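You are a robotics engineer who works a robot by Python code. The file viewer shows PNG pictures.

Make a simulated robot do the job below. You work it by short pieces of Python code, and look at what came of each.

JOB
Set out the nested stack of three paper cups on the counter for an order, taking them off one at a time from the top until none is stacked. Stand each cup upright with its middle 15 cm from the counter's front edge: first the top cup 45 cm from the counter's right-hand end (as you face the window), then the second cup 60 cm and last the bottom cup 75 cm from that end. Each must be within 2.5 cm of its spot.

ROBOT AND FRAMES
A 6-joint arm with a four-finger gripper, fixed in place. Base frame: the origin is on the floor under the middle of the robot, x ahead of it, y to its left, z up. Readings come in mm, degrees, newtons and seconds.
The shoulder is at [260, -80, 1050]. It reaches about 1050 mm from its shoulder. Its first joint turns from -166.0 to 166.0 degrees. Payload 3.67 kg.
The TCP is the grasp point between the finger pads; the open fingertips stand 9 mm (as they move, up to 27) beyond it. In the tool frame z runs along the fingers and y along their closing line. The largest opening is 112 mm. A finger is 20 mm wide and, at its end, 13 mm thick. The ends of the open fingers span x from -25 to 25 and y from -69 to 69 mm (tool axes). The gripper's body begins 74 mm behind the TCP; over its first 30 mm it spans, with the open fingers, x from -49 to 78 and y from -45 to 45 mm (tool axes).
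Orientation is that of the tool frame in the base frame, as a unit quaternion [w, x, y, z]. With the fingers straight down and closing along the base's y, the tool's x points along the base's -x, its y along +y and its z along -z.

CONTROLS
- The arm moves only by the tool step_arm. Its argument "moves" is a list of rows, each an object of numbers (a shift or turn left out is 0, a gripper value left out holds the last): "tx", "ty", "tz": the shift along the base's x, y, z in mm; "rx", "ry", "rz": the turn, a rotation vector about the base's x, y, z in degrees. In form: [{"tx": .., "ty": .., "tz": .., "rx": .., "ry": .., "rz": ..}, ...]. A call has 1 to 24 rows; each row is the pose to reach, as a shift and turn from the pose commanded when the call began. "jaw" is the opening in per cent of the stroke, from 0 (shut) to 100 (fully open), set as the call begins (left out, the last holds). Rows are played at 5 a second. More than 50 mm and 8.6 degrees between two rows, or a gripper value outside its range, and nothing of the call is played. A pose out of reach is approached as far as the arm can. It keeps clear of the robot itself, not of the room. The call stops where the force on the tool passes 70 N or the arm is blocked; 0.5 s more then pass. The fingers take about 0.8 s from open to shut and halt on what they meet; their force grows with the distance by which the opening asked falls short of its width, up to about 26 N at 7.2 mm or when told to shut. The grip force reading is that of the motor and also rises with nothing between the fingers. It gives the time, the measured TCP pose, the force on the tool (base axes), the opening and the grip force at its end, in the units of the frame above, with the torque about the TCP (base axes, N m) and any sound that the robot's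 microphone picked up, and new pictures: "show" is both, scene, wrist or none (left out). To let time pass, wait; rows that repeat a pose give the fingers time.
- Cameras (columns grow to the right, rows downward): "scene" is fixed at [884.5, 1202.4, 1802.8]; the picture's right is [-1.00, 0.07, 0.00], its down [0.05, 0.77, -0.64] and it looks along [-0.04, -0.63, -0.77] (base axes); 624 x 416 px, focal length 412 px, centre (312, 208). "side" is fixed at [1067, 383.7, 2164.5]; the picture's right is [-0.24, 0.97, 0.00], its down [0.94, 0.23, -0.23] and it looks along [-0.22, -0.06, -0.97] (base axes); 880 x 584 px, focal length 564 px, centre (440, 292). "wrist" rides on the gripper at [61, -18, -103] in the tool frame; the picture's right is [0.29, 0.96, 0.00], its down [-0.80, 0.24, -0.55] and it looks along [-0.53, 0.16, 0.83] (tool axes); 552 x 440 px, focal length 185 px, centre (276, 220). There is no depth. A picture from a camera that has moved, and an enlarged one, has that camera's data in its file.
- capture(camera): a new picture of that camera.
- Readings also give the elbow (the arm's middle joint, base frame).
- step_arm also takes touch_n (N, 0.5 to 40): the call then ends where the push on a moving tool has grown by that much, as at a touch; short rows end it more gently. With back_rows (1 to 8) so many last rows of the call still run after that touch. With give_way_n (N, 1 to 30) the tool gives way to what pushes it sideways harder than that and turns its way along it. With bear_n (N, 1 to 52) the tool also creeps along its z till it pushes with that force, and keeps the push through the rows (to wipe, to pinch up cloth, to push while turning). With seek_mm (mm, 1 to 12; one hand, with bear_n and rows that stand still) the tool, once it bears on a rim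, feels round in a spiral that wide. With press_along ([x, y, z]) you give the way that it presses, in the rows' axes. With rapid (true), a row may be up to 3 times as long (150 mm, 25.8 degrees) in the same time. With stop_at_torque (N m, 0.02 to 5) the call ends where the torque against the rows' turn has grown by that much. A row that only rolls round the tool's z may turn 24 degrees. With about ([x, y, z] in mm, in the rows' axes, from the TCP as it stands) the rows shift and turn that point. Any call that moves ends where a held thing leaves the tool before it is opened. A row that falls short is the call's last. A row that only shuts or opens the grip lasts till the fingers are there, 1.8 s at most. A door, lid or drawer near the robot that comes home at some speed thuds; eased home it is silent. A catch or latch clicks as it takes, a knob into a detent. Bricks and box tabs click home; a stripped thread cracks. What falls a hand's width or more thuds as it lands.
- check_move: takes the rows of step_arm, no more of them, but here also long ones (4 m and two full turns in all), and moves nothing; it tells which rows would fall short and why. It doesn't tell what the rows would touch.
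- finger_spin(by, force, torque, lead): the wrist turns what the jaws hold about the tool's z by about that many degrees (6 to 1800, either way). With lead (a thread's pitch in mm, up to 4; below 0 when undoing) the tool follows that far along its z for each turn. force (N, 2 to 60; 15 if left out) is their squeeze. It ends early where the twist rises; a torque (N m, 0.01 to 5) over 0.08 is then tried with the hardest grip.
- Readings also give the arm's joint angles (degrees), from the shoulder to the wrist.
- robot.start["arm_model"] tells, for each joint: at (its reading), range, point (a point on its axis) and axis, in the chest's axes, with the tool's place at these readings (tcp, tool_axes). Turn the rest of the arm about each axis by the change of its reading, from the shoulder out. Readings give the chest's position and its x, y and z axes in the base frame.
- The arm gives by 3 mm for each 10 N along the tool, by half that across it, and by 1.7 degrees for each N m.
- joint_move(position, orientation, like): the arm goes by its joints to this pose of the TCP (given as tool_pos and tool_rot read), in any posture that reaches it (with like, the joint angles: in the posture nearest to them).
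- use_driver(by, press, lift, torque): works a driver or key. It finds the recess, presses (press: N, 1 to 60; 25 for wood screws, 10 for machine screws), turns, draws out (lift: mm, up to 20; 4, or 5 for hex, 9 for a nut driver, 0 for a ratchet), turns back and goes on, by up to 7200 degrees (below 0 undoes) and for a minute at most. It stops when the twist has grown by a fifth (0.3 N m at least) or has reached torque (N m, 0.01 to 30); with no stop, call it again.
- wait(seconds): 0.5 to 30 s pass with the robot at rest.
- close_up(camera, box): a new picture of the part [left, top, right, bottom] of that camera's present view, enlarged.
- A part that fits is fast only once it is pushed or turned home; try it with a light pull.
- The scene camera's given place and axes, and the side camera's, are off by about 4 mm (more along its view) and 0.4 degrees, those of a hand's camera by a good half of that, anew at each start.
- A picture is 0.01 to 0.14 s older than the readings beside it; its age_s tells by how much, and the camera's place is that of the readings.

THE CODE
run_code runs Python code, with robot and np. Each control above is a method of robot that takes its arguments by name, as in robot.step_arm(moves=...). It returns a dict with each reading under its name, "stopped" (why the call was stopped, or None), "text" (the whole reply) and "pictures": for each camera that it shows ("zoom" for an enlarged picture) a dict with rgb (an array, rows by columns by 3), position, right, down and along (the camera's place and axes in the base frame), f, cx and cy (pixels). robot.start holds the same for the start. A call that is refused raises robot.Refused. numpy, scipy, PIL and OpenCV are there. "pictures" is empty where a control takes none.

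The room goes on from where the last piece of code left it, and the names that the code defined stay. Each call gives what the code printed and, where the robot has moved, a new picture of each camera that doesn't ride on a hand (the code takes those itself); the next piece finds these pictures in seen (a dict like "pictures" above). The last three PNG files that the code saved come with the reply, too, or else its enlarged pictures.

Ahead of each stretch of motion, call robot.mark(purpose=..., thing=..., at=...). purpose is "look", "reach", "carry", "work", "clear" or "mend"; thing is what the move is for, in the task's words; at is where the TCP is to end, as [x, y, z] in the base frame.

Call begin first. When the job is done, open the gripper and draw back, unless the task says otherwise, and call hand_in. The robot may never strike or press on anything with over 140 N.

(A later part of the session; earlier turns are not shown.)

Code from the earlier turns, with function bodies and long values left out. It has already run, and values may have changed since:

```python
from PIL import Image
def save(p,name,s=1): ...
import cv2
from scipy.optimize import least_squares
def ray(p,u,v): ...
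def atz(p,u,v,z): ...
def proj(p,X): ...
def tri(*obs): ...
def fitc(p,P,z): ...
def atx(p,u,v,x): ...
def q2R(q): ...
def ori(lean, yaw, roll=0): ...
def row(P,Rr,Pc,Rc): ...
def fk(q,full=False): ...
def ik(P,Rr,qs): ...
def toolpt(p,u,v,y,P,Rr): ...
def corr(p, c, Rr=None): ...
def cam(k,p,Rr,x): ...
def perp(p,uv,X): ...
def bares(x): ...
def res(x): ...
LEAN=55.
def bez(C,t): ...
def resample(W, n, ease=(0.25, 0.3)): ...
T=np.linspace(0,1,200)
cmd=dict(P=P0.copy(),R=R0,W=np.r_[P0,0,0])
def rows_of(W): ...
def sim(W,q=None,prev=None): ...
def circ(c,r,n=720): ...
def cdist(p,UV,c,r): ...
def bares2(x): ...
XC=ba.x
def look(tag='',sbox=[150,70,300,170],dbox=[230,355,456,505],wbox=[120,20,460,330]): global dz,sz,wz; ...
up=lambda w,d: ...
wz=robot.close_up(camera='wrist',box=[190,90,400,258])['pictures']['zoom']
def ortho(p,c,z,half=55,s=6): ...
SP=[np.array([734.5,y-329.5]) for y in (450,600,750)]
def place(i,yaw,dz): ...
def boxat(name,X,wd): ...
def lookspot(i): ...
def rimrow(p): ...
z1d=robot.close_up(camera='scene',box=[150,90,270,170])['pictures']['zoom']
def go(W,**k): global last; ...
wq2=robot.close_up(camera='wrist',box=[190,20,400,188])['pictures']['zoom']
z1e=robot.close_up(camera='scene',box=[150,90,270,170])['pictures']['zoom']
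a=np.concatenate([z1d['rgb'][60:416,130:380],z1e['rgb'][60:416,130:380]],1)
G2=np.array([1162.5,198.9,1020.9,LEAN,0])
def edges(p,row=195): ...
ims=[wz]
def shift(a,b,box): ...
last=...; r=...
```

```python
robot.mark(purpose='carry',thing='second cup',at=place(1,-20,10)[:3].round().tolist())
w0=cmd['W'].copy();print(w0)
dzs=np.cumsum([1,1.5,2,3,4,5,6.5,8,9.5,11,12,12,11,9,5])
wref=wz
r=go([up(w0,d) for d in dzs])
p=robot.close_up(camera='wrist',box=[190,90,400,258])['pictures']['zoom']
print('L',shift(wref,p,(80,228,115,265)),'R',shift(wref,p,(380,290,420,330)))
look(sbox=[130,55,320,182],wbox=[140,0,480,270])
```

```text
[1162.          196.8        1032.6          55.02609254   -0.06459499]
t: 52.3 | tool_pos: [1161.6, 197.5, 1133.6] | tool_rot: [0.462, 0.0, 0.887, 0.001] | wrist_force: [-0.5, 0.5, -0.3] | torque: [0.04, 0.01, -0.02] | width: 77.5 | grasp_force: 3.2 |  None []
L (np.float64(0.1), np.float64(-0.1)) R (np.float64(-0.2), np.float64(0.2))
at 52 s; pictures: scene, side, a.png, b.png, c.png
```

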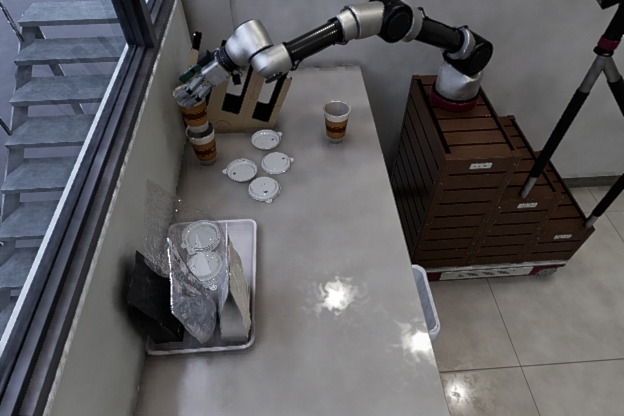

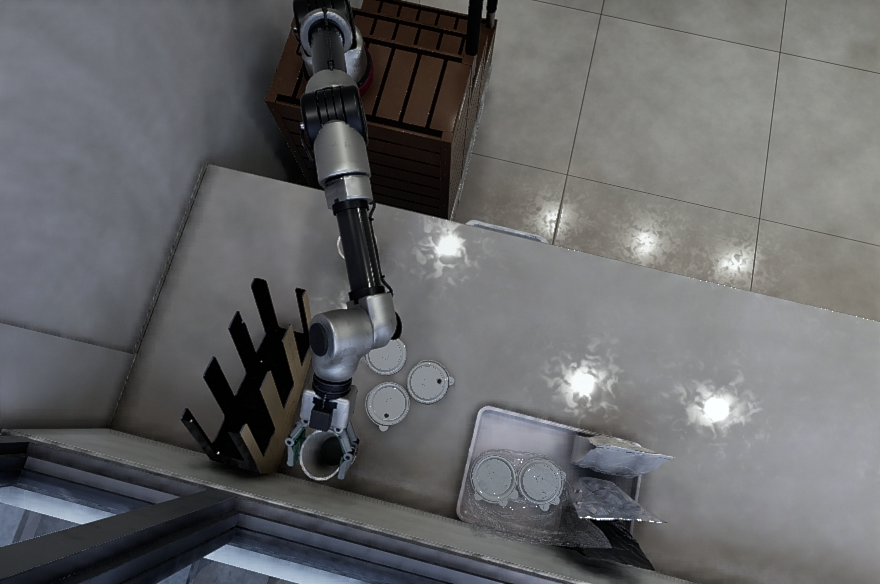

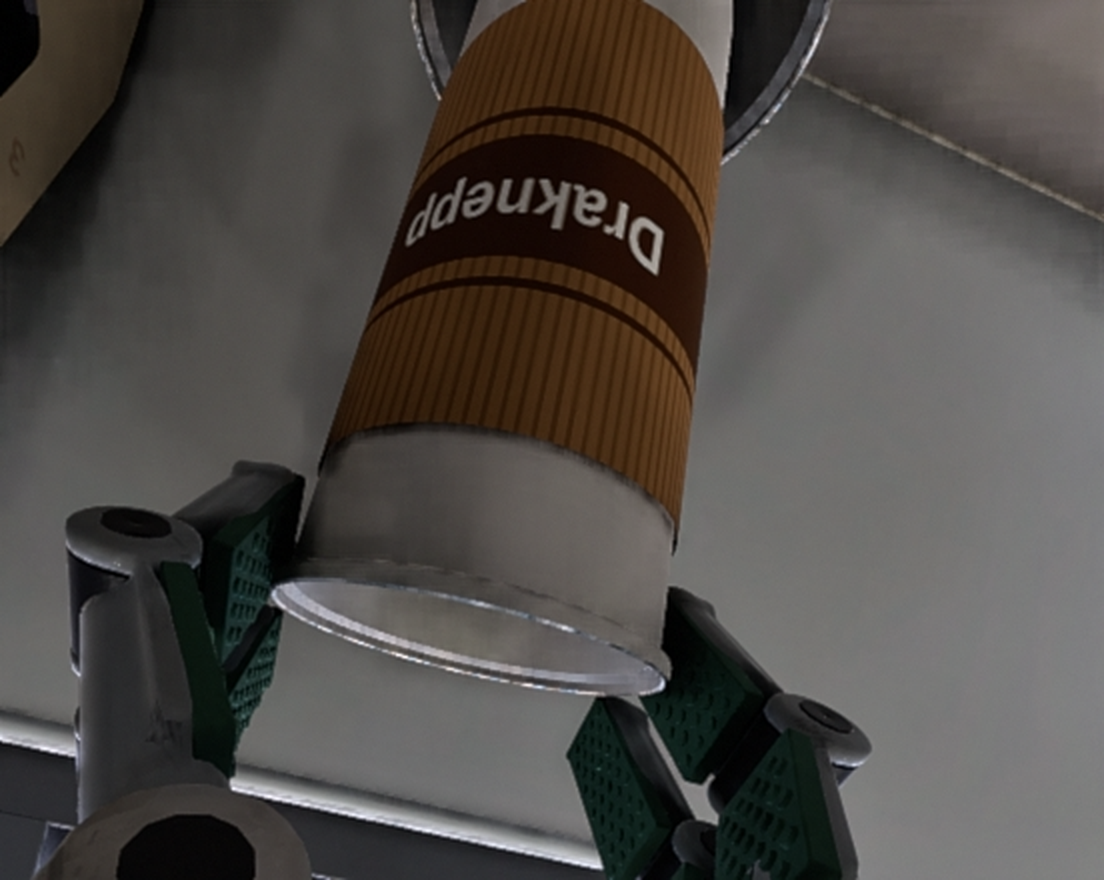

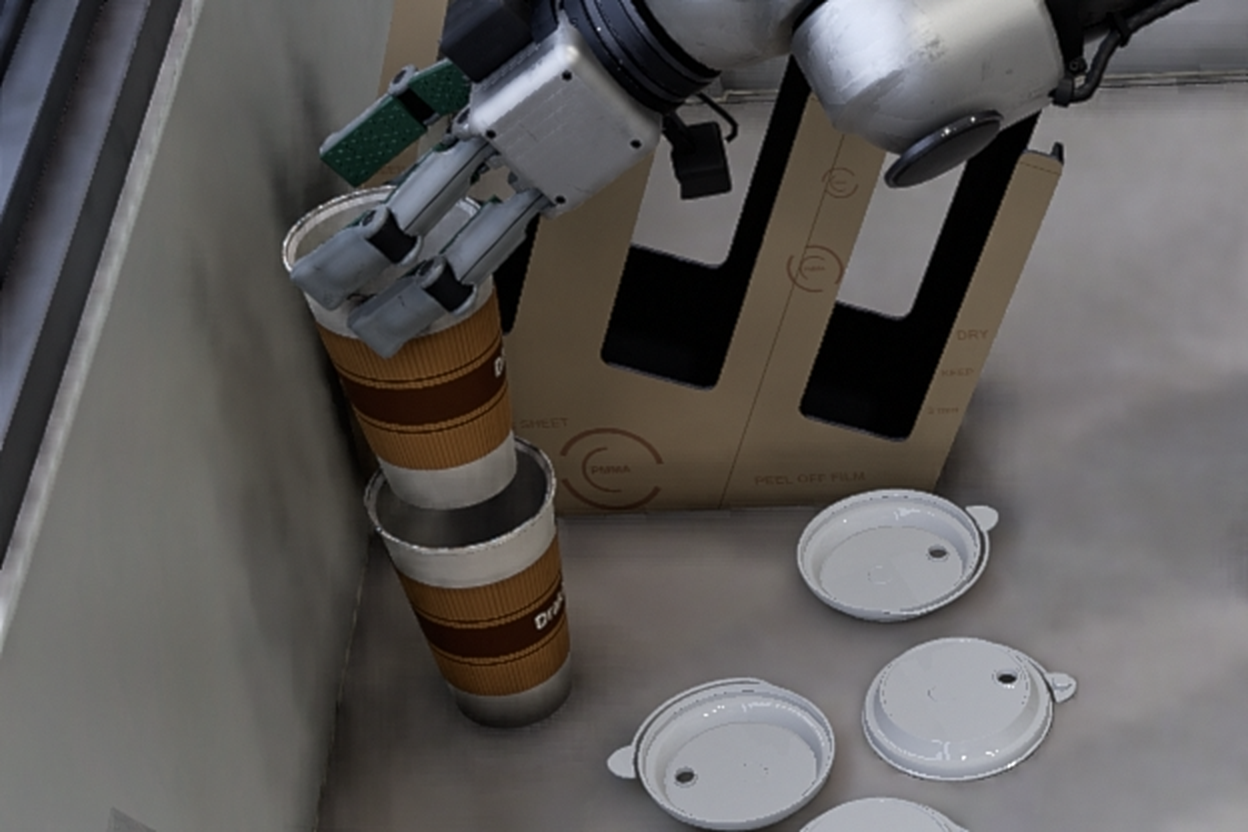

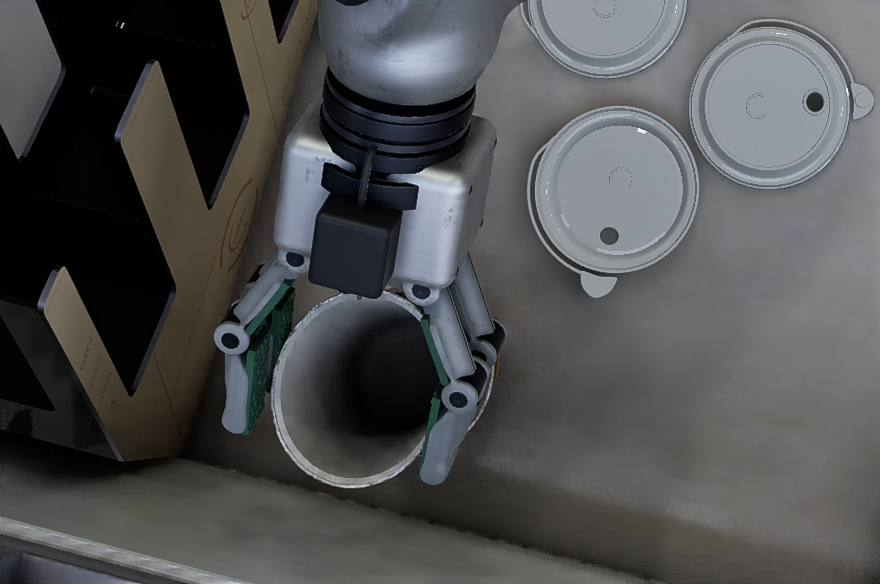

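```python
Pn=np.array(last['tool_pos']);sc=cam('s',sz,None,XC)
b=np.array([(390,488),(412,504),(440,509),(475,505),(503,491),(517,470)])/2
s=least_squares(lambda x:cdist(sc,b,[x[0],Pn[1],x[1]],28.6),[1161,1000]);off=s.x-Pn[[0,2]];print('bottom',s.x,off)
assert s.x[1]>993 and -140<off[1]<-130
ZT2=860.1-off[1]
A2=place(1,-20,0);A2[2]=ZT2+8
Wf=resample(bez([cmd['W'],[1060,205,1155,LEAN,0],[900,245,1050,LEAN,-13],up(A2,50),A2],T),21,(.28,.35))
sim(Wf);ck=robot.check_move(moves=rows_of(Wf))['text'];print(ck)
assert ck.startswith('every')
r=go(Wf)
p=robot.close_up(camera='wrist',box=[190,90,400,258])['pictures']['zoom']
print('L',shift(wref,p,(80,228,115,265)),'R',shift(wref,p,(380,290,420,330)))
lookspot(1)
```

```text
bottom [1163.73378624  999.83021723] [   2.13378624 -133.76978277]
[1157  197 1134   55    0] q [-26  55  47 -41  33  51] dq 2 e 0.0 step 5 0.0 [ 963.  198. 1270.]
[1147  198 1135   55    0] q [-26  52  52 -44  31  55] dq 5 e 0.0 step 10 0.1 [ 953.  199. 1271.]
[1131  200 1136   55    0] q [-26  49  59 -49  29  61] dq 7 e 0.0 step 16 0.3 [ 937.  202. 1271.]
[1110  203 1134   55   -1] q [-27  45  66 -55  28  69] dq 8 e 0.0 step 21 0.5 [ 917.  206. 1270.]
[1085  207 1131   55   -2] q [-28  42  74 -63  27  78] dq 10 e 0.0 step 26 0.9 [ 891.  213. 1266.]
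[1056  212 1124   55   -3] q [-29  39  81 -71  27  88] dq 10 e 0.0 step 30 1.2 [ 862.  222. 1260.]
[1027  217 1116   55   -5] q [-30  36  88 -77  28  97] dq 9 e 0.0 step 31 1.4 [ 834.  232. 1252.]
[ 998  222 1108   55   -6] q [-32  33  93 -82  30 104] dq 7 e 0.0 step 31 1.5 [ 805.  243. 1244.]
[ 969  228 1099   55   -8] q [-33  32  98 -85  33 110] dq 6 e 0.0 step 30 1.5 [ 777.  253. 1235.]
[ 941  233 1090   55   -9] q [-36  30 102 -87  35 115] dq 5 e 0.0 step 30 1.6 [ 749.  264. 1226.]
[ 912  239 1081   55  -11] q [-38  29 106 -87  38 120] dq 4 e 0.0 step 30 1.6 [ 722.  275. 1217.]
[ 883  244 1072   55  -12] q [-40  27 109 -87  41 123] dq 4 e 0.0 step 30 1.6 [ 694.  285. 1208.]
[ 855  249 1064   55  -14] q [-43  26 112 -87  44 127] dq 3 e 0.0 step 30 1.6 [ 667.  296. 1199.]
[ 826  255 1055   55  -15] q [-46  26 115 -85  46 130] dq 3 e 0.0 step 30 1.5 [ 639.  306. 1190.]
[ 799  260 1046   55  -17] q [-49  25 118 -84  49 133] dq 3 e 0.0 step 29 1.4 [ 614.  316. 1181.]
[ 777  264 1038   55  -18] q [-51  25 119 -83  51 135] dq 3 e 0.0 step 24 1.1 [ 592.  323. 1173.]
[ 758  267 1030   55  -19] q [-54  25 121 -82  52 138] dq 2 e 0.0 step 20 0.9 [ 575.  329. 1165.]
[ 745  269 1021   55  -19] q [-55  25 122 -81  53 139] dq 2 e 0.0 step 16 0.6 [ 562.  334. 1157.]
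[ 736  270 1013   55  -20] q [-56  26 123 -81  54 141] dq 2 e 0.0 step 12 0.4 [ 554.  336. 1148.]
[ 733  271 1006   55  -20] q [-56  27 123 -81  54 142] dq 1 e 0.0 step 8 0.1 [ 551.  337. 1141.]
[ 733  271 1002   55  -20] q [-56  27 123 -82  54 143] dq 1 e 0.0 step 4 0.0 [ 551.  337. 1138.]
every row is in reach
t: 56.9 | tool_pos: [732.4, 270.6, 1001.8] | tool_rot: [0.453, 0.152, 0.875, -0.078] | wrist_force: [-0.7, 0.6, 0.0] | torque: [-0.01, 0.01, 0.0] | width: 77.5 | grasp_force: 3.0 |  None []
L (np.float64(0.2), np.float64(-0.2)) R (np.float64(0.2), np.float64(-0.1))
at 57 s; pictures: scene, side, a.png, b.png, c.png
```

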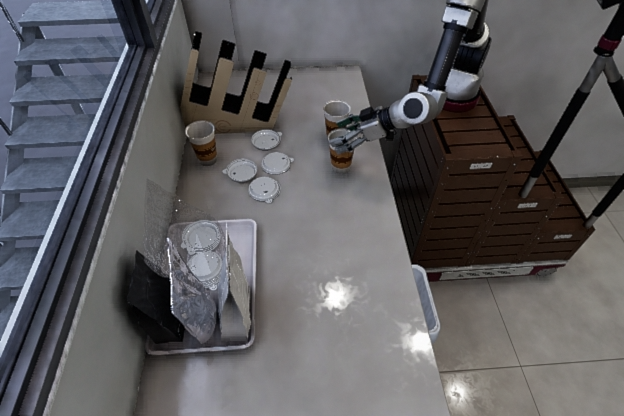

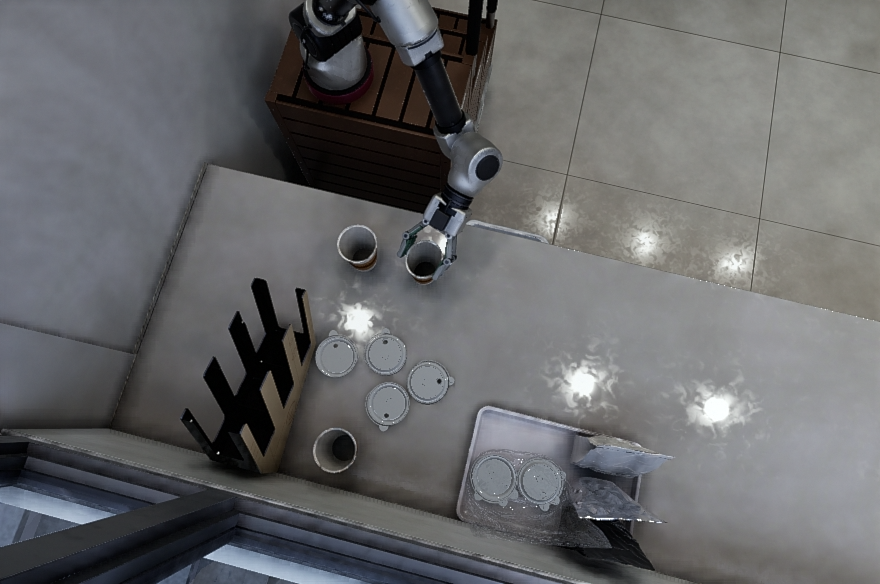

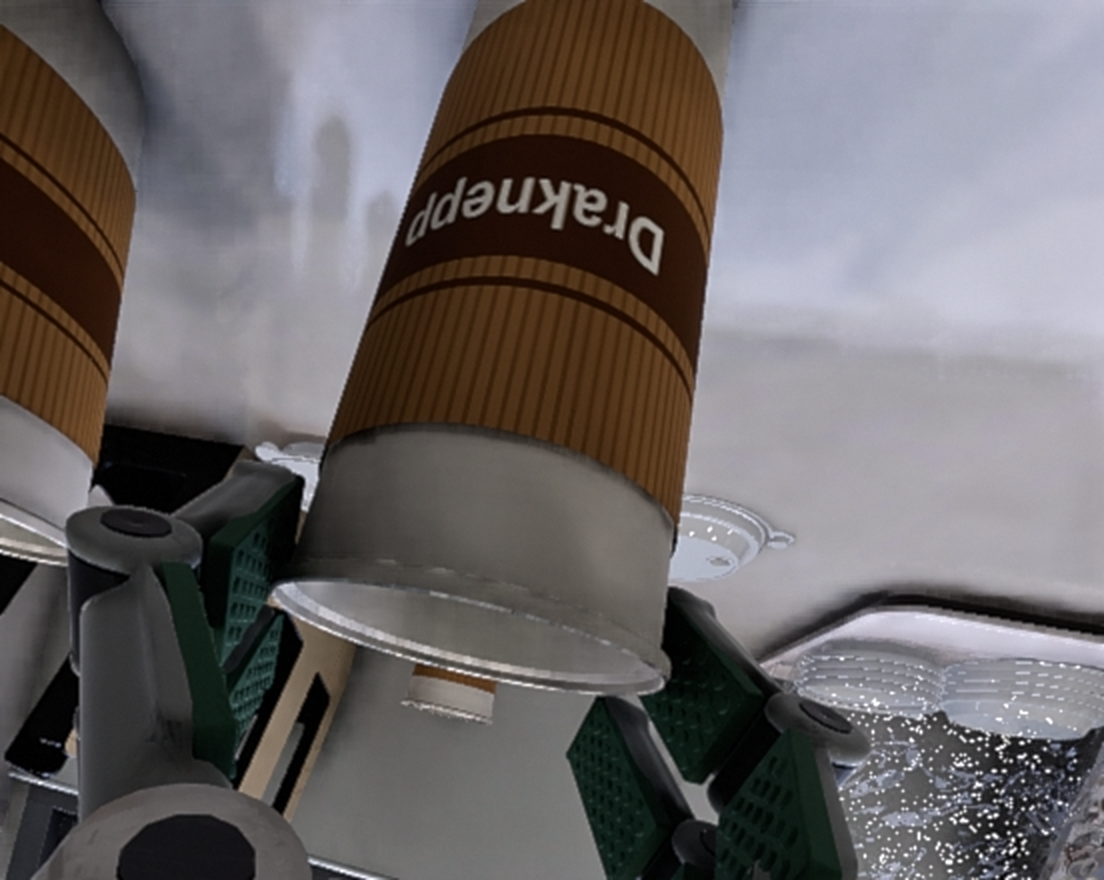

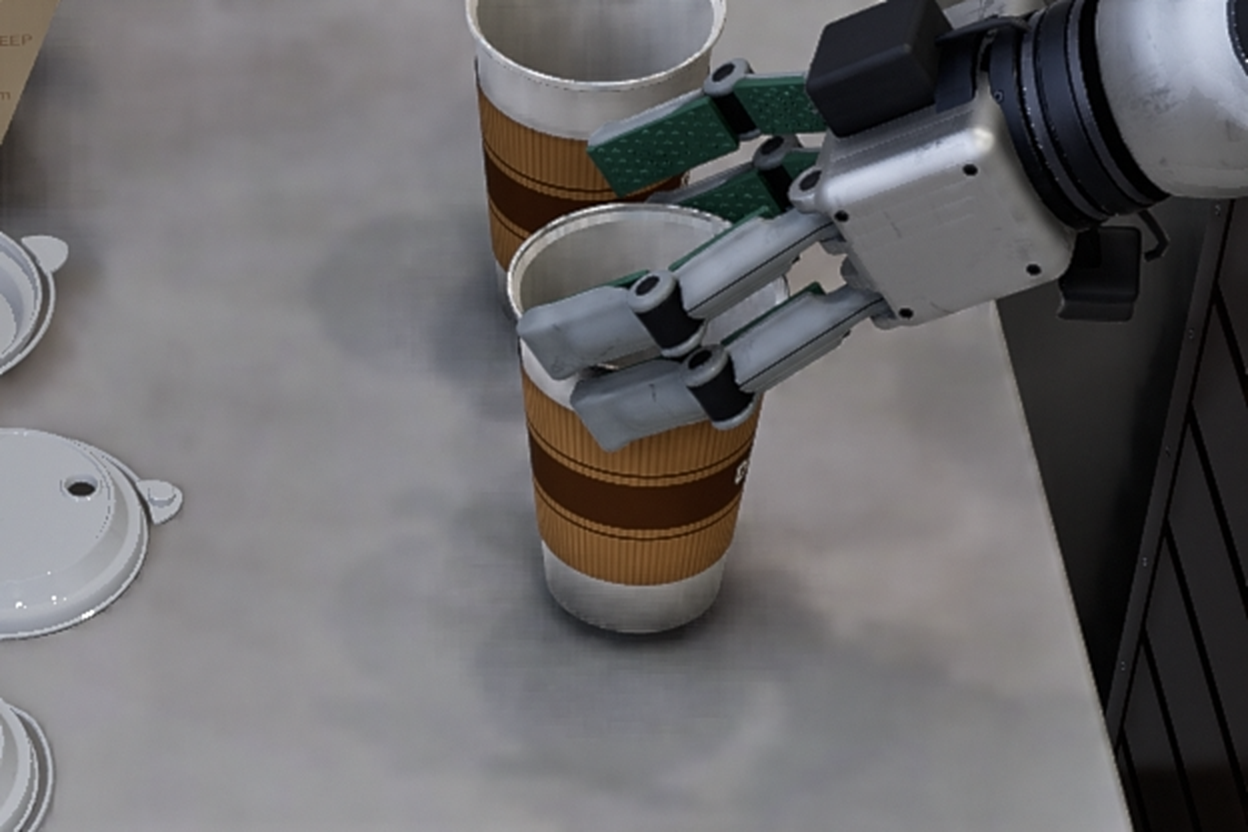

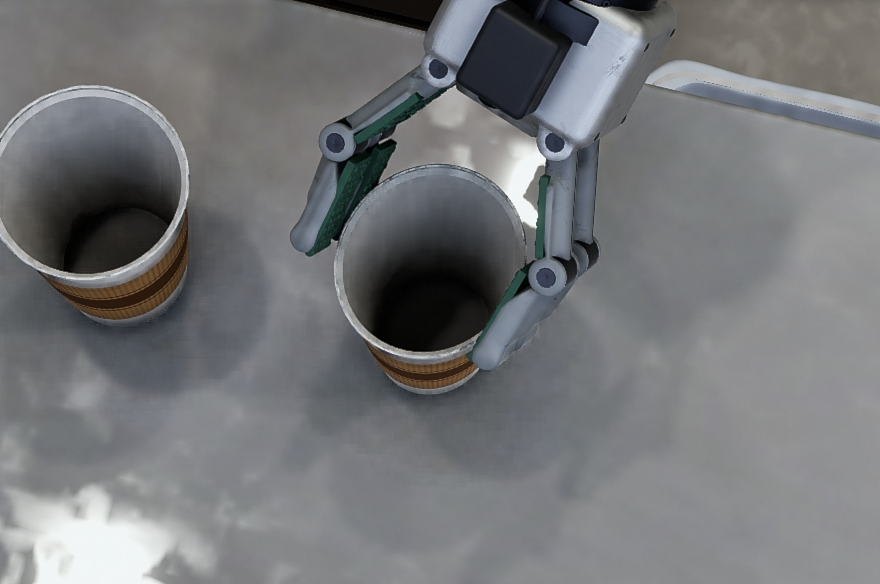

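```python
D2=A2.copy();D2[2]=ZT2-2.5
r=go(resample(bez([cmd['W'],D2],T),4,(.1,.7)),touch_n=1.5)
p=robot.close_up(camera='wrist',box=[190,90,400,258])['pictures']['zoom']
sh=shift(wref,p,(380,290,420,330));print(sh)
if r['stopped'] or sh[1]>1 or r['wrist_force'][2]>1:
    robot.mark(purpose='clear',thing='second cup',at=[738,270,1050])
    r=go([cmd['W']],jaw=100)
z1c=robot.close_up(camera='scene',box=[150,90,270,170])['pictures']['zoom']
z2c=robot.close_up(camera='side',box=[270,400,410,493])['pictures']['zoom']
c3c=(1163.5,196.5)
Image.fromarray(np.concatenate([ortho(cam('d',z2c,None,XC),c3c,986.2),ortho(cam('s',z1c,None,XC),c3c,986.2)],1)).save('a.png')
save(robot.close_up(camera='scene',box=boxat('scene',[*SP[1],935],130))['pictures']['zoom'],'b.png',2)
```

```text
t: 58.4 | tool_pos: [731.8, 270.9, 992.4] | tool_rot: [0.452, 0.152, 0.875, -0.078] | wrist_force: [0.0, -0.9, -1.4] | torque: [-0.04, 0.0, -0.03] | width: 77.5 | grasp_force: 2.4 |  stopped in row 4: the force on the tool changed by as much as was asked; the commanded pose now lies on the row's line, as far along as the tool got []
(np.float64(-0.7), np.float64(13.4))
t: 59.4 | tool_pos: [731.7, 270.8, 992.7] | tool_rot: [0.457, 0.153, 0.873, -0.078] | wrist_force: [-0.4, 0.1, 0.0] | mean force: [-0.22, -0.22, -0.18] | torque: [-0.02, -0.03, 0.01] | width: 112.0 | grasp_force: 0.0 |  None []
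at 59 s; pictures: scene, side, a.png, b.png
```

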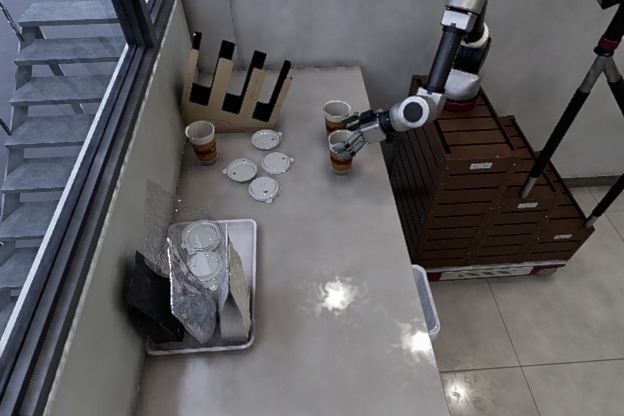

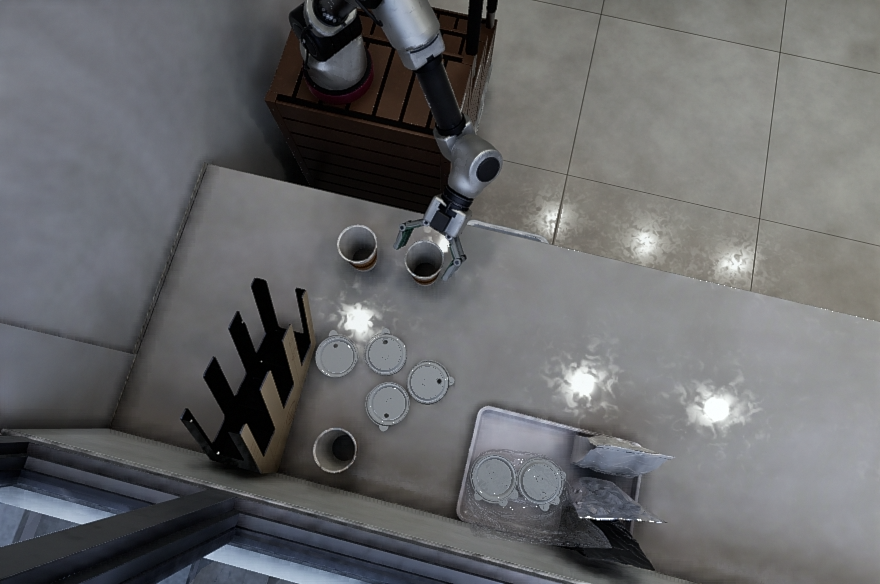

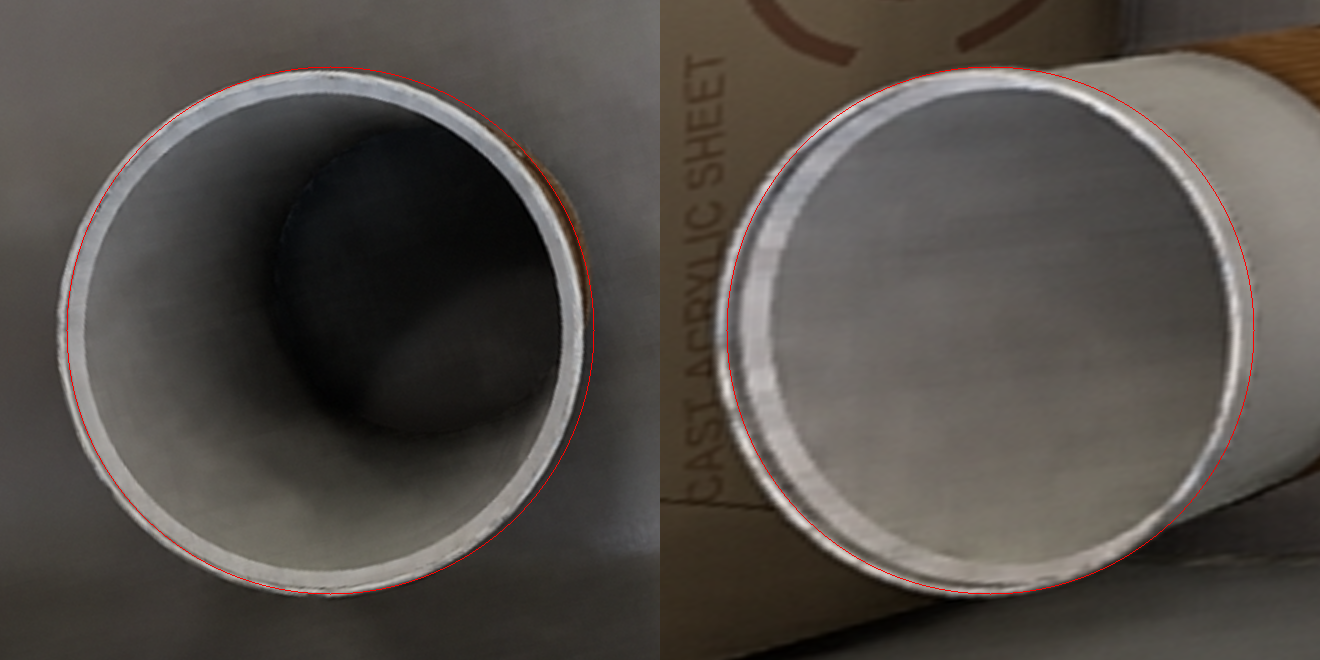

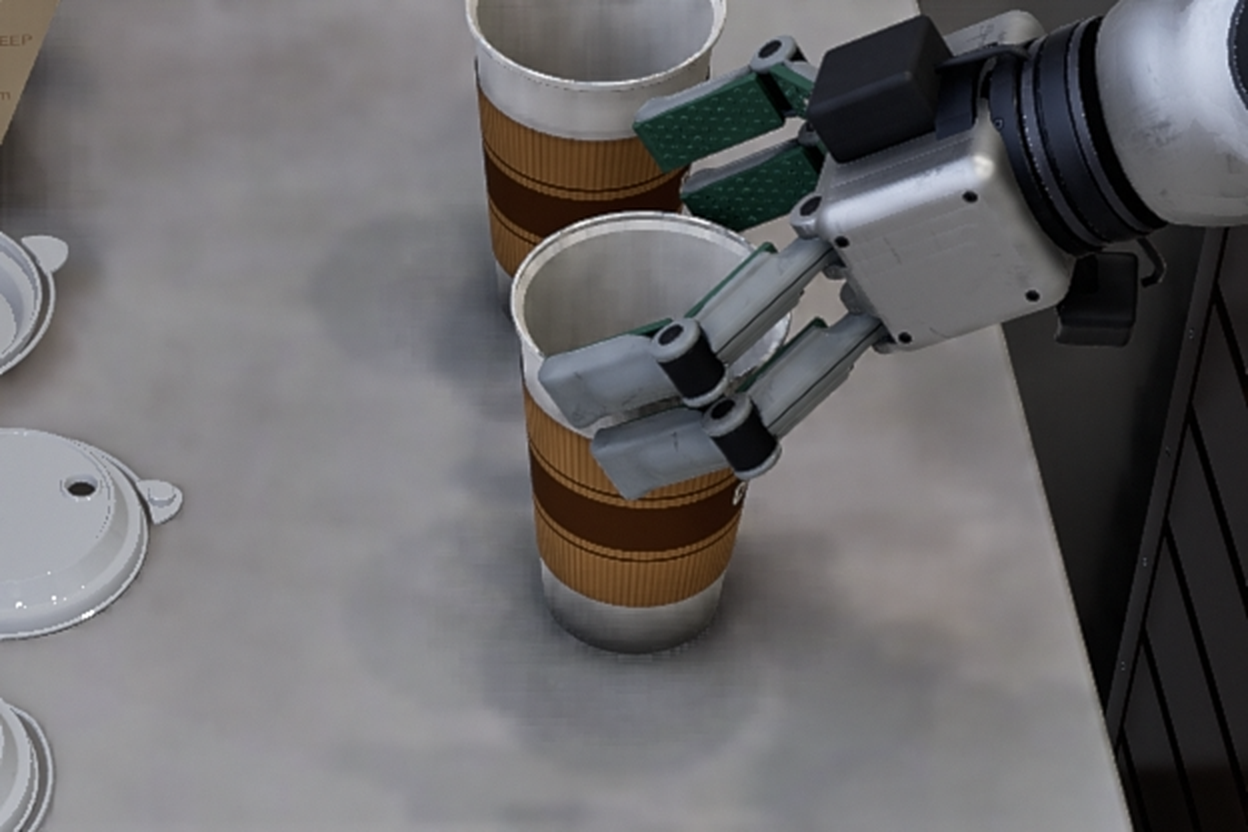

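```python
C2=np.array([738,270,1050,LEAN,-19])
Wd=resample(bez([cmd['W'],up(cmd['W'],42),C2],T),4,(.5,.2))
G3=np.array([1163,194.8,985,LEAN,0])
We=resample(bez([C2,[800,255,1100,LEAN,-15],[960,205,1085,LEAN,-5],[1080,194.8,1030,LEAN,0],G3],T),19,(.2,.45))
q=sim(Wd);sim(We,q,C2)
r=go(Wd)
ck=robot.check_move(moves=rows_of(We))['text'];print(ck)
if not r['stopped'] and ck.startswith('every'):
    robot.mark(purpose='reach',thing='bottom cup',at=G3[:3].tolist())
    r=go(We)
    if not r['stopped'] and np.linalg.norm(np.array(r['tool_pos'])-G3[:3])<3:
        r=go([G3],jaw=73)
        r=go([G3],jaw=69.7)
        wref=robot.close_up(camera='wrist',box=[190,90,400,258])['pictures']['zoom']
        for i in range(4):
            r=robot.wait(seconds=.5);last=r
            p=robot.close_up(camera='wrist',box=[190,90,400,258])['pictures']['zoom']
            print(r['t'],r['width'],r['grasp_force'],r['mean force'],'L',shift(wref,p,(55,265,95,305)),'R',shift(wref,p,(375,335,415,375)))
look(wbox=[190,90,400,258],sbox=[150,80,300,180])
```

```text
[733 271 999  55 -20] q [-56  27 123 -82  53 143] dq 1 e 0.0 step 7 0.0 [ 551.  337. 1135.]
[ 734  271 1016   55  -20] q [-56  26 123 -80  54 141] dq 3 e 0.0 step 17 0.1 [ 551.  337. 1152.]
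[ 735  271 1037   55  -20] q [-56  24 122 -79  54 137] dq 3 e 0.0 step 21 0.4 [ 553.  335. 1173.]
[ 738  270 1050   55  -19] q [-56  22 121 -78  54 135] dq 2 e 0.0 step 13 0.5 [ 555.  333. 1186.]
[ 744  269 1054   55  -19] q [-55  22 121 -78  54 134] dq 1 e 0.0 step 7 0.4 [ 560.  331. 1190.]
[ 757  265 1062   55  -18] q [-54  22 120 -79  52 133] dq 2 e 0.0 step 16 0.9 [ 573.  324. 1197.]
[ 779  259 1070   55  -16] q [-51  22 119 -81  50 130] dq 3 e 0.0 step 25 1.4 [ 594.  314. 1205.]
[ 810  251 1076   55  -15] q [-47  22 117 -84  46 128] dq 4 e 0.0 step 32 1.9 [ 622.  300. 1211.]
[ 842  243 1078   55  -13] q [-43  23 115 -87  43 126] dq 4 e 0.0 step 33 1.9 [ 653.  285. 1213.]
[ 874  235 1077   55  -11] q [-40  25 112 -90  39 125] dq 4 e 0.0 step 33 1.8 [ 684.  271. 1213.]
[ 907  227 1074   55   -9] q [-36  27 109 -93  36 123] dq 4 e 0.0 step 33 1.8 [ 715.  257. 1209.]
[ 939  220 1068   55   -7] q [-33  30 106 -95  32 122] dq 3 e 0.0 step 33 1.7 [ 747.  245. 1204.]
[ 971  214 1061   55   -6] q [-30  33 102 -97  29 121] dq 4 e 0.0 step 34 1.6 [ 779.  233. 1197.]
[1003  209 1053   55   -4] q [-28  36  98 -98  26 119] dq 4 e 0.0 step 34 1.5 [ 810.  223. 1188.]
[1035  204 1042   55   -3] q [-26  40  93 -98  24 117] dq 5 e 0.0 step 34 1.3 [ 842.  214. 1178.]
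[1064  200 1032   55   -2] q [-24  43  88 -97  21 114] dq 5 e 0.0 step 31 1.1 [ 871.  207. 1167.]
[1090  198 1021   55   -1] q [-23  47  83 -95  20 110] dq 5 e 0.0 step 27 0.8 [ 896.  202. 1157.]
[1111  196 1011   55   -1] q [-23  50  78 -92  19 106] dq 5 e 0.0 step 24 0.5 [ 917.  198. 1147.]
[1129  195 1003   55    0] q [-23  53  74 -88  19 101] dq 5 e 0.0 step 20 0.3 [ 935.  196. 1139.]
[1143  195  996   55    0] q [-22  55  70 -83  18  96] dq 5 e 0.0 step 16 0.2 [ 949.  195. 1131.]
[1153  195  990   55    0] q [-22  57  66 -80  19  92] dq 4 e 0.0 step 12 0.1 [ 959.  195. 1126.]
[1160  195  987   55    0] q [-22  59  64 -77  19  90] dq 3 e 0.0 step 8 0.0 [ 966.  195. 1122.]
[1163  195  985   55    0] q [-23  59  63 -75  19  88] dq 1 e 0.0 step 4 0.0 [ 969.  195. 1121.]
t: 60.6 | tool_pos: [737.9, 269.7, 1051.3] | tool_rot: [0.456, 0.146, 0.875, -0.074] | wrist_force: [0.8, 0.7, 0.1] | torque: [0.03, 0.02, 0.03] | width: 112.0 | grasp_force: 0.1 |  None []
every row is in reach
t: 64.9 | tool_pos: [1162.7, 195.1, 985.8] | tool_rot: [0.462, 0.0, 0.887, -0.002] | wrist_force: [0.3, -0.8, -0.1] | torque: [0.01, 0.03, 0.0] | width: 112.0 | grasp_force: 0.0 |  None []
t: 66.1 | tool_pos: [1162.7, 196.3, 987.0] | tool_rot: [0.462, 0.0, 0.887, 0.0] | wrist_force: [-1.0, -0.5, 2.9] | mean force: [0.34, -0.08, 1.13] | torque: [0.0, 0.0, 0.0] | width: 78.6 | grasp_force: 15.1 |  None []
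t: 67.4 | tool_pos: [1162.8, 196.1, 986.6] | tool_rot: [0.462, -0.001, 0.887, -0.001] | wrist_force: [0.2, 0.2, 2.6] | mean force: [-0.09, -0.42, 1.24] | torque: [-0.01, -0.02, -0.02] | width: 78.1 | grasp_force: 5.2 |  None []
67.9 78.2 1.4 [0.02, -0.68, 1.85] L (np.float64(-1.7), np.float64(2.9)) R (np.float64(1.4), np.float64(1.8))
68.4 79.2 2.0 [0.46, -0.04, 1.41] L (np.float64(-2.3), np.float64(2.8)) R (np.float64(1.7), np.float64(1.8))
68.9 79.2 2.3 [0.25, -0.36, 1.16] L (np.float64(-2.2), np.float64(2.9)) R (np.float64(1.7), np.float64(1.8))
69.4 79.2 1.9 [-0.43, -0.3, 1.09] L (np.float64(-2.2), np.float64(2.9)) R (np.float64(1.7), np.float64(1.8))
at 69 s; pictures: scene, side, a.png, b.png, c.png
```

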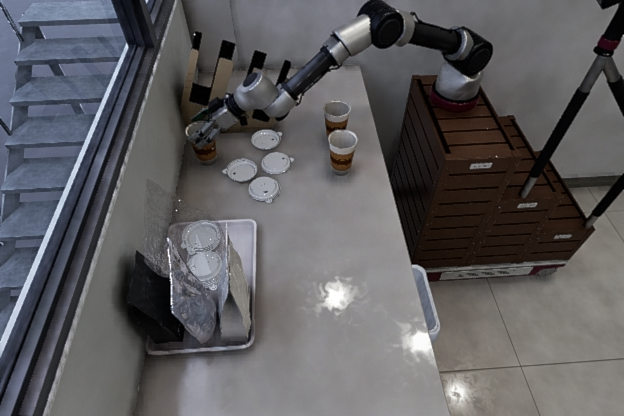

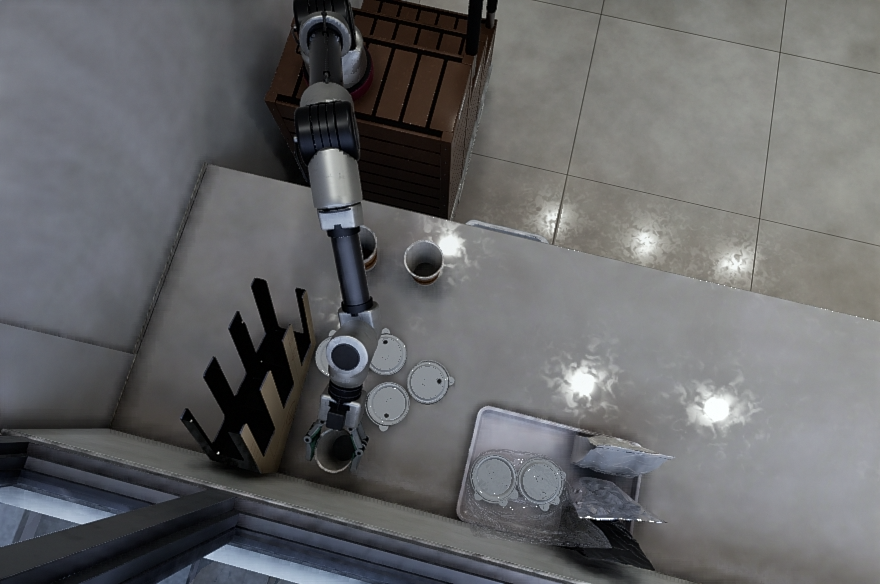

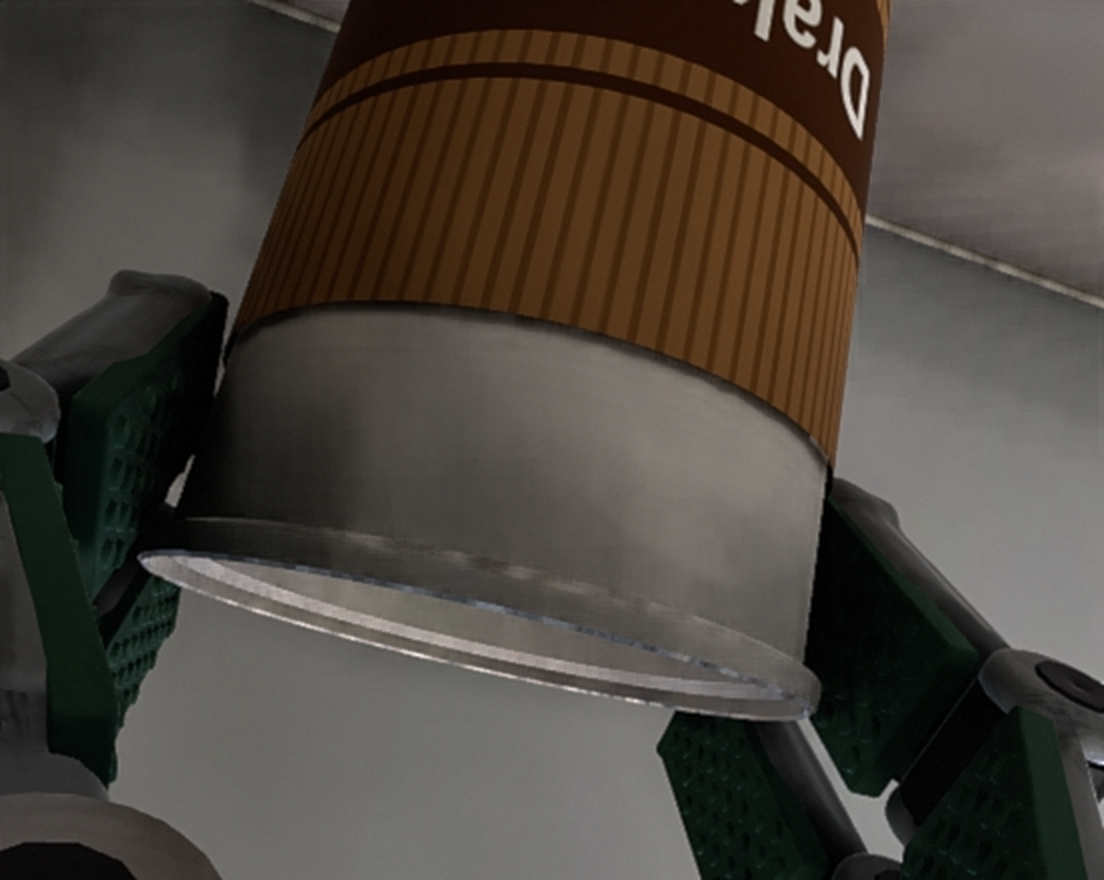

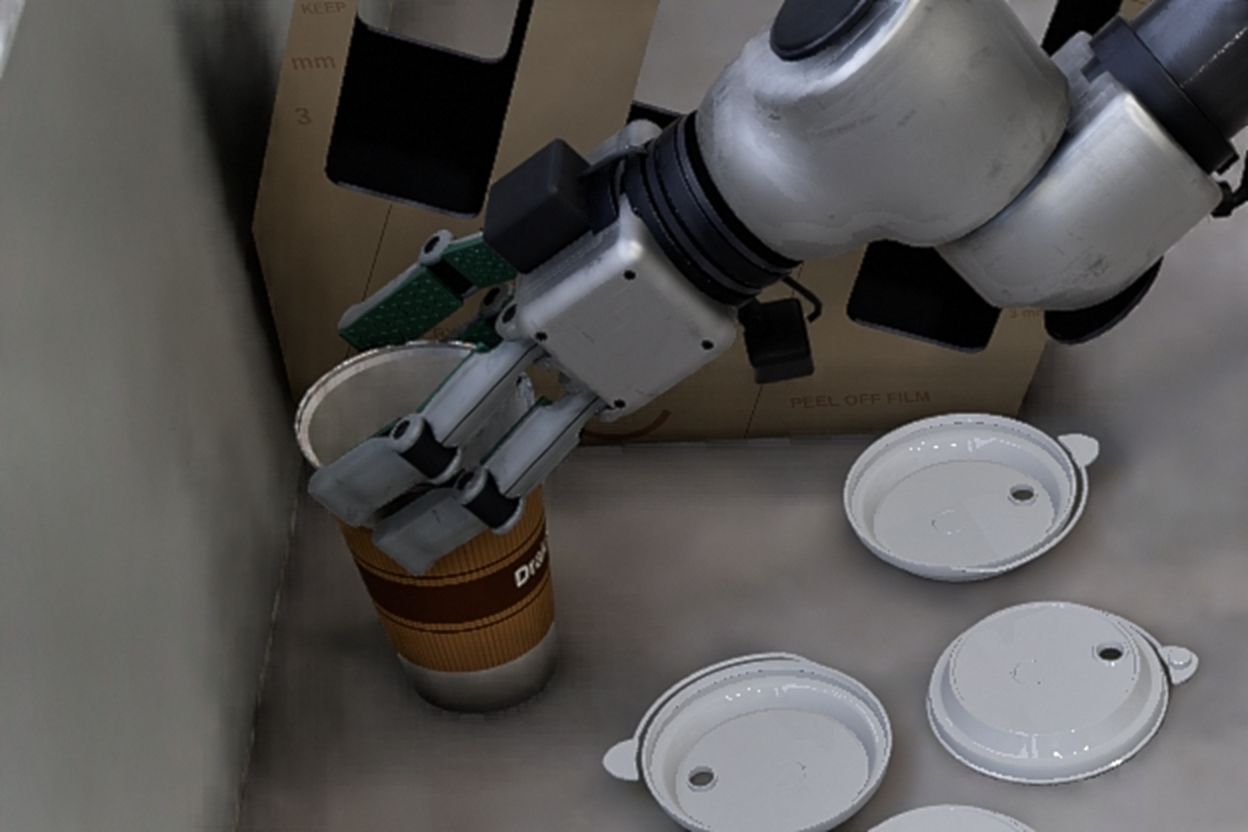

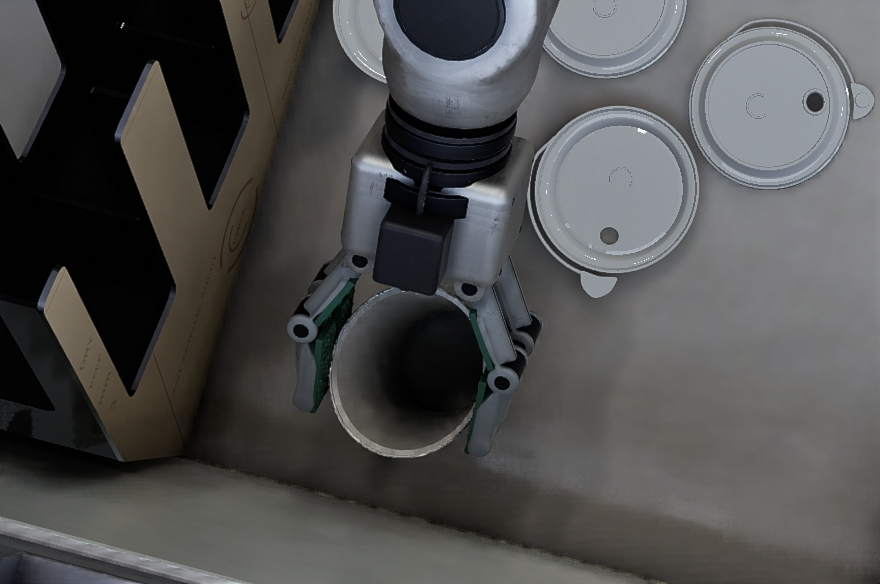

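```python
wref=wz
ZT3=987.0
robot.mark(purpose='carry',thing='bottom cup',at=[733,421,987])
r=go([up(G3,d) for d in np.cumsum([.7,1,1.3,1.7,2,2.3,2.5,2.5])])
p=robot.close_up(camera='wrist',box=[190,90,400,258])['pictures']['zoom']
print('L',shift(wref,p,(55,265,95,305)),'R',shift(wref,p,(375,335,415,375)),'band',shift(wref,p,(380,20,440,75)))
A3=place(2,-15,0);A3[2]=ZT3+7
Wg=resample(bez([cmd['W'],up(cmd['W'],75),[1000,285,1095,LEAN,-5],[760,425,1085,LEAN,-14],up(A3,60),A3],T),23,(.35,.33))
sim(Wg);print(robot.check_move(moves=rows_of(Wg))['text'])
look(wbox=[190,90,400,258],sbox=[150,80,300,180])
```

```text
t: 70.6 | tool_pos: [1163.8, 195.8, 991.1] | tool_rot: [0.461, 0.0, 0.887, 0.0] | wrist_force: [-0.9, -0.9, -0.2] | torque: [0.04, 0.01, -0.01] | width: 78.5 | grasp_force: 1.5 |  stopped in row 5: the held thing left the tool; the commanded pose is now the measured one []
L (np.float64(0.4), np.float64(-2.2)) R (np.float64(-3.6), np.float64(-6.4)) band (np.float64(-1.8), np.float64(-11.4))
[1164  196  996   55    0] q [-23  59  62 -71  20  84] dq 3 e 0.0 step 5 0.0 [ 970.  196. 1132.]
[1161  197 1005   55    0] q [-23  58  62 -69  20  82] dq 2 e 0.0 step 9 0.1 [ 968.  197. 1141.]
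[1155  200 1016   55    0] q [-24  57  63 -69  21  82] dq 1 e 0.0 step 13 0.2 [ 962.  201. 1152.]
[1144  207 1028   55   -1] q [-25  55  65 -70  22  84] dq 2 e 0.0 step 18 0.4 [ 950.  209. 1164.]
[1127  216 1039   55   -1] q [-26  52  69 -72  23  87] dq 4 e 0.0 step 22 0.5 [ 934.  220. 1175.]
[1106  228 1049   55   -2] q [-27  50  73 -75  24  91] dq 4 e 0.0 step 26 0.7 [ 912.  234. 1184.]
[1080  242 1057   55   -3] q [-29  47  77 -78  26  96] dq 5 e 0.0 step 30 0.9 [ 887.  251. 1193.]
[1051  258 1064   55   -4] q [-31  44  81 -80  29 100] dq 4 e 0.0 step 34 1.0 [ 858.  271. 1199.]
[1021  274 1068   55   -5] q [-34  42  85 -81  31 104] dq 4 e 0.0 step 34 1.0 [ 828.  290. 1204.]
[ 992  291 1072   55   -6] q [-37  40  88 -81  34 107] dq 3 e 0.0 step 34 1.0 [ 799.  310. 1207.]
[ 962  307 1074   55   -7] q [-40  38  91 -81  37 110] dq 3 e 0.0 step 34 1.0 [ 769.  330. 1210.]
[ 932  324 1075   55   -8] q [-43  37  93 -80  40 112] dq 3 e 0.0 step 34 1.1 [ 740.  350. 1210.]
[ 901  340 1074   55   -9] q [-46  36  95 -79  43 114] dq 3 e 0.0 step 34 1.1 [ 710.  370. 1210.]
[ 871  356 1073   55  -10] q [-50  35  96 -77  46 116] dq 3 e 0.0 step 34 1.1 [ 680.  389. 1209.]
[ 841  372 1070   55  -11] q [-53  35  97 -76  49 118] dq 3 e 0.0 step 34 1.1 [ 651.  409. 1205.]
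[ 811  387 1065   55  -12] q [-56  35  98 -74  52 120] dq 3 e 0.0 step 34 1.1 [ 622.  428. 1200.]
[ 784  400 1057   55  -13] q [-59  35  98 -72  55 122] dq 3 e 0.0 step 31 1.0 [ 595.  444. 1193.]
[ 762  410 1047   55  -14] q [-62  36  99 -71  57 124] dq 2 e 0.0 step 26 0.8 [ 574.  457. 1183.]
[ 745  417 1034   55  -15] q [-63  37  99 -71  58 127] dq 2 e 0.0 step 22 0.6 [ 558.  466. 1170.]
[ 737  420 1019   55  -15] q [-64  38 100 -71  58 129] dq 2 e 0.0 step 17 0.3 [ 549.  470. 1155.]
[ 734  421 1007   55  -15] q [-65  38 101 -72  58 131] dq 2 e 0.0 step 13 0.1 [ 547.  471. 1142.]
[733 421 998  55 -15] q [-64  39 101 -73  58 132] dq 1 e 0.0 step 9 0.0 [ 546.  471. 1134.]
[733 421 994  55 -15] q [-64  39 101 -73  57 132] dq 0 e 0.0 step 4 0.0 [ 546.  471. 1130.]
every row is in reach
at 71 s; pictures: scene, side, a.png, b.png, c.png
```

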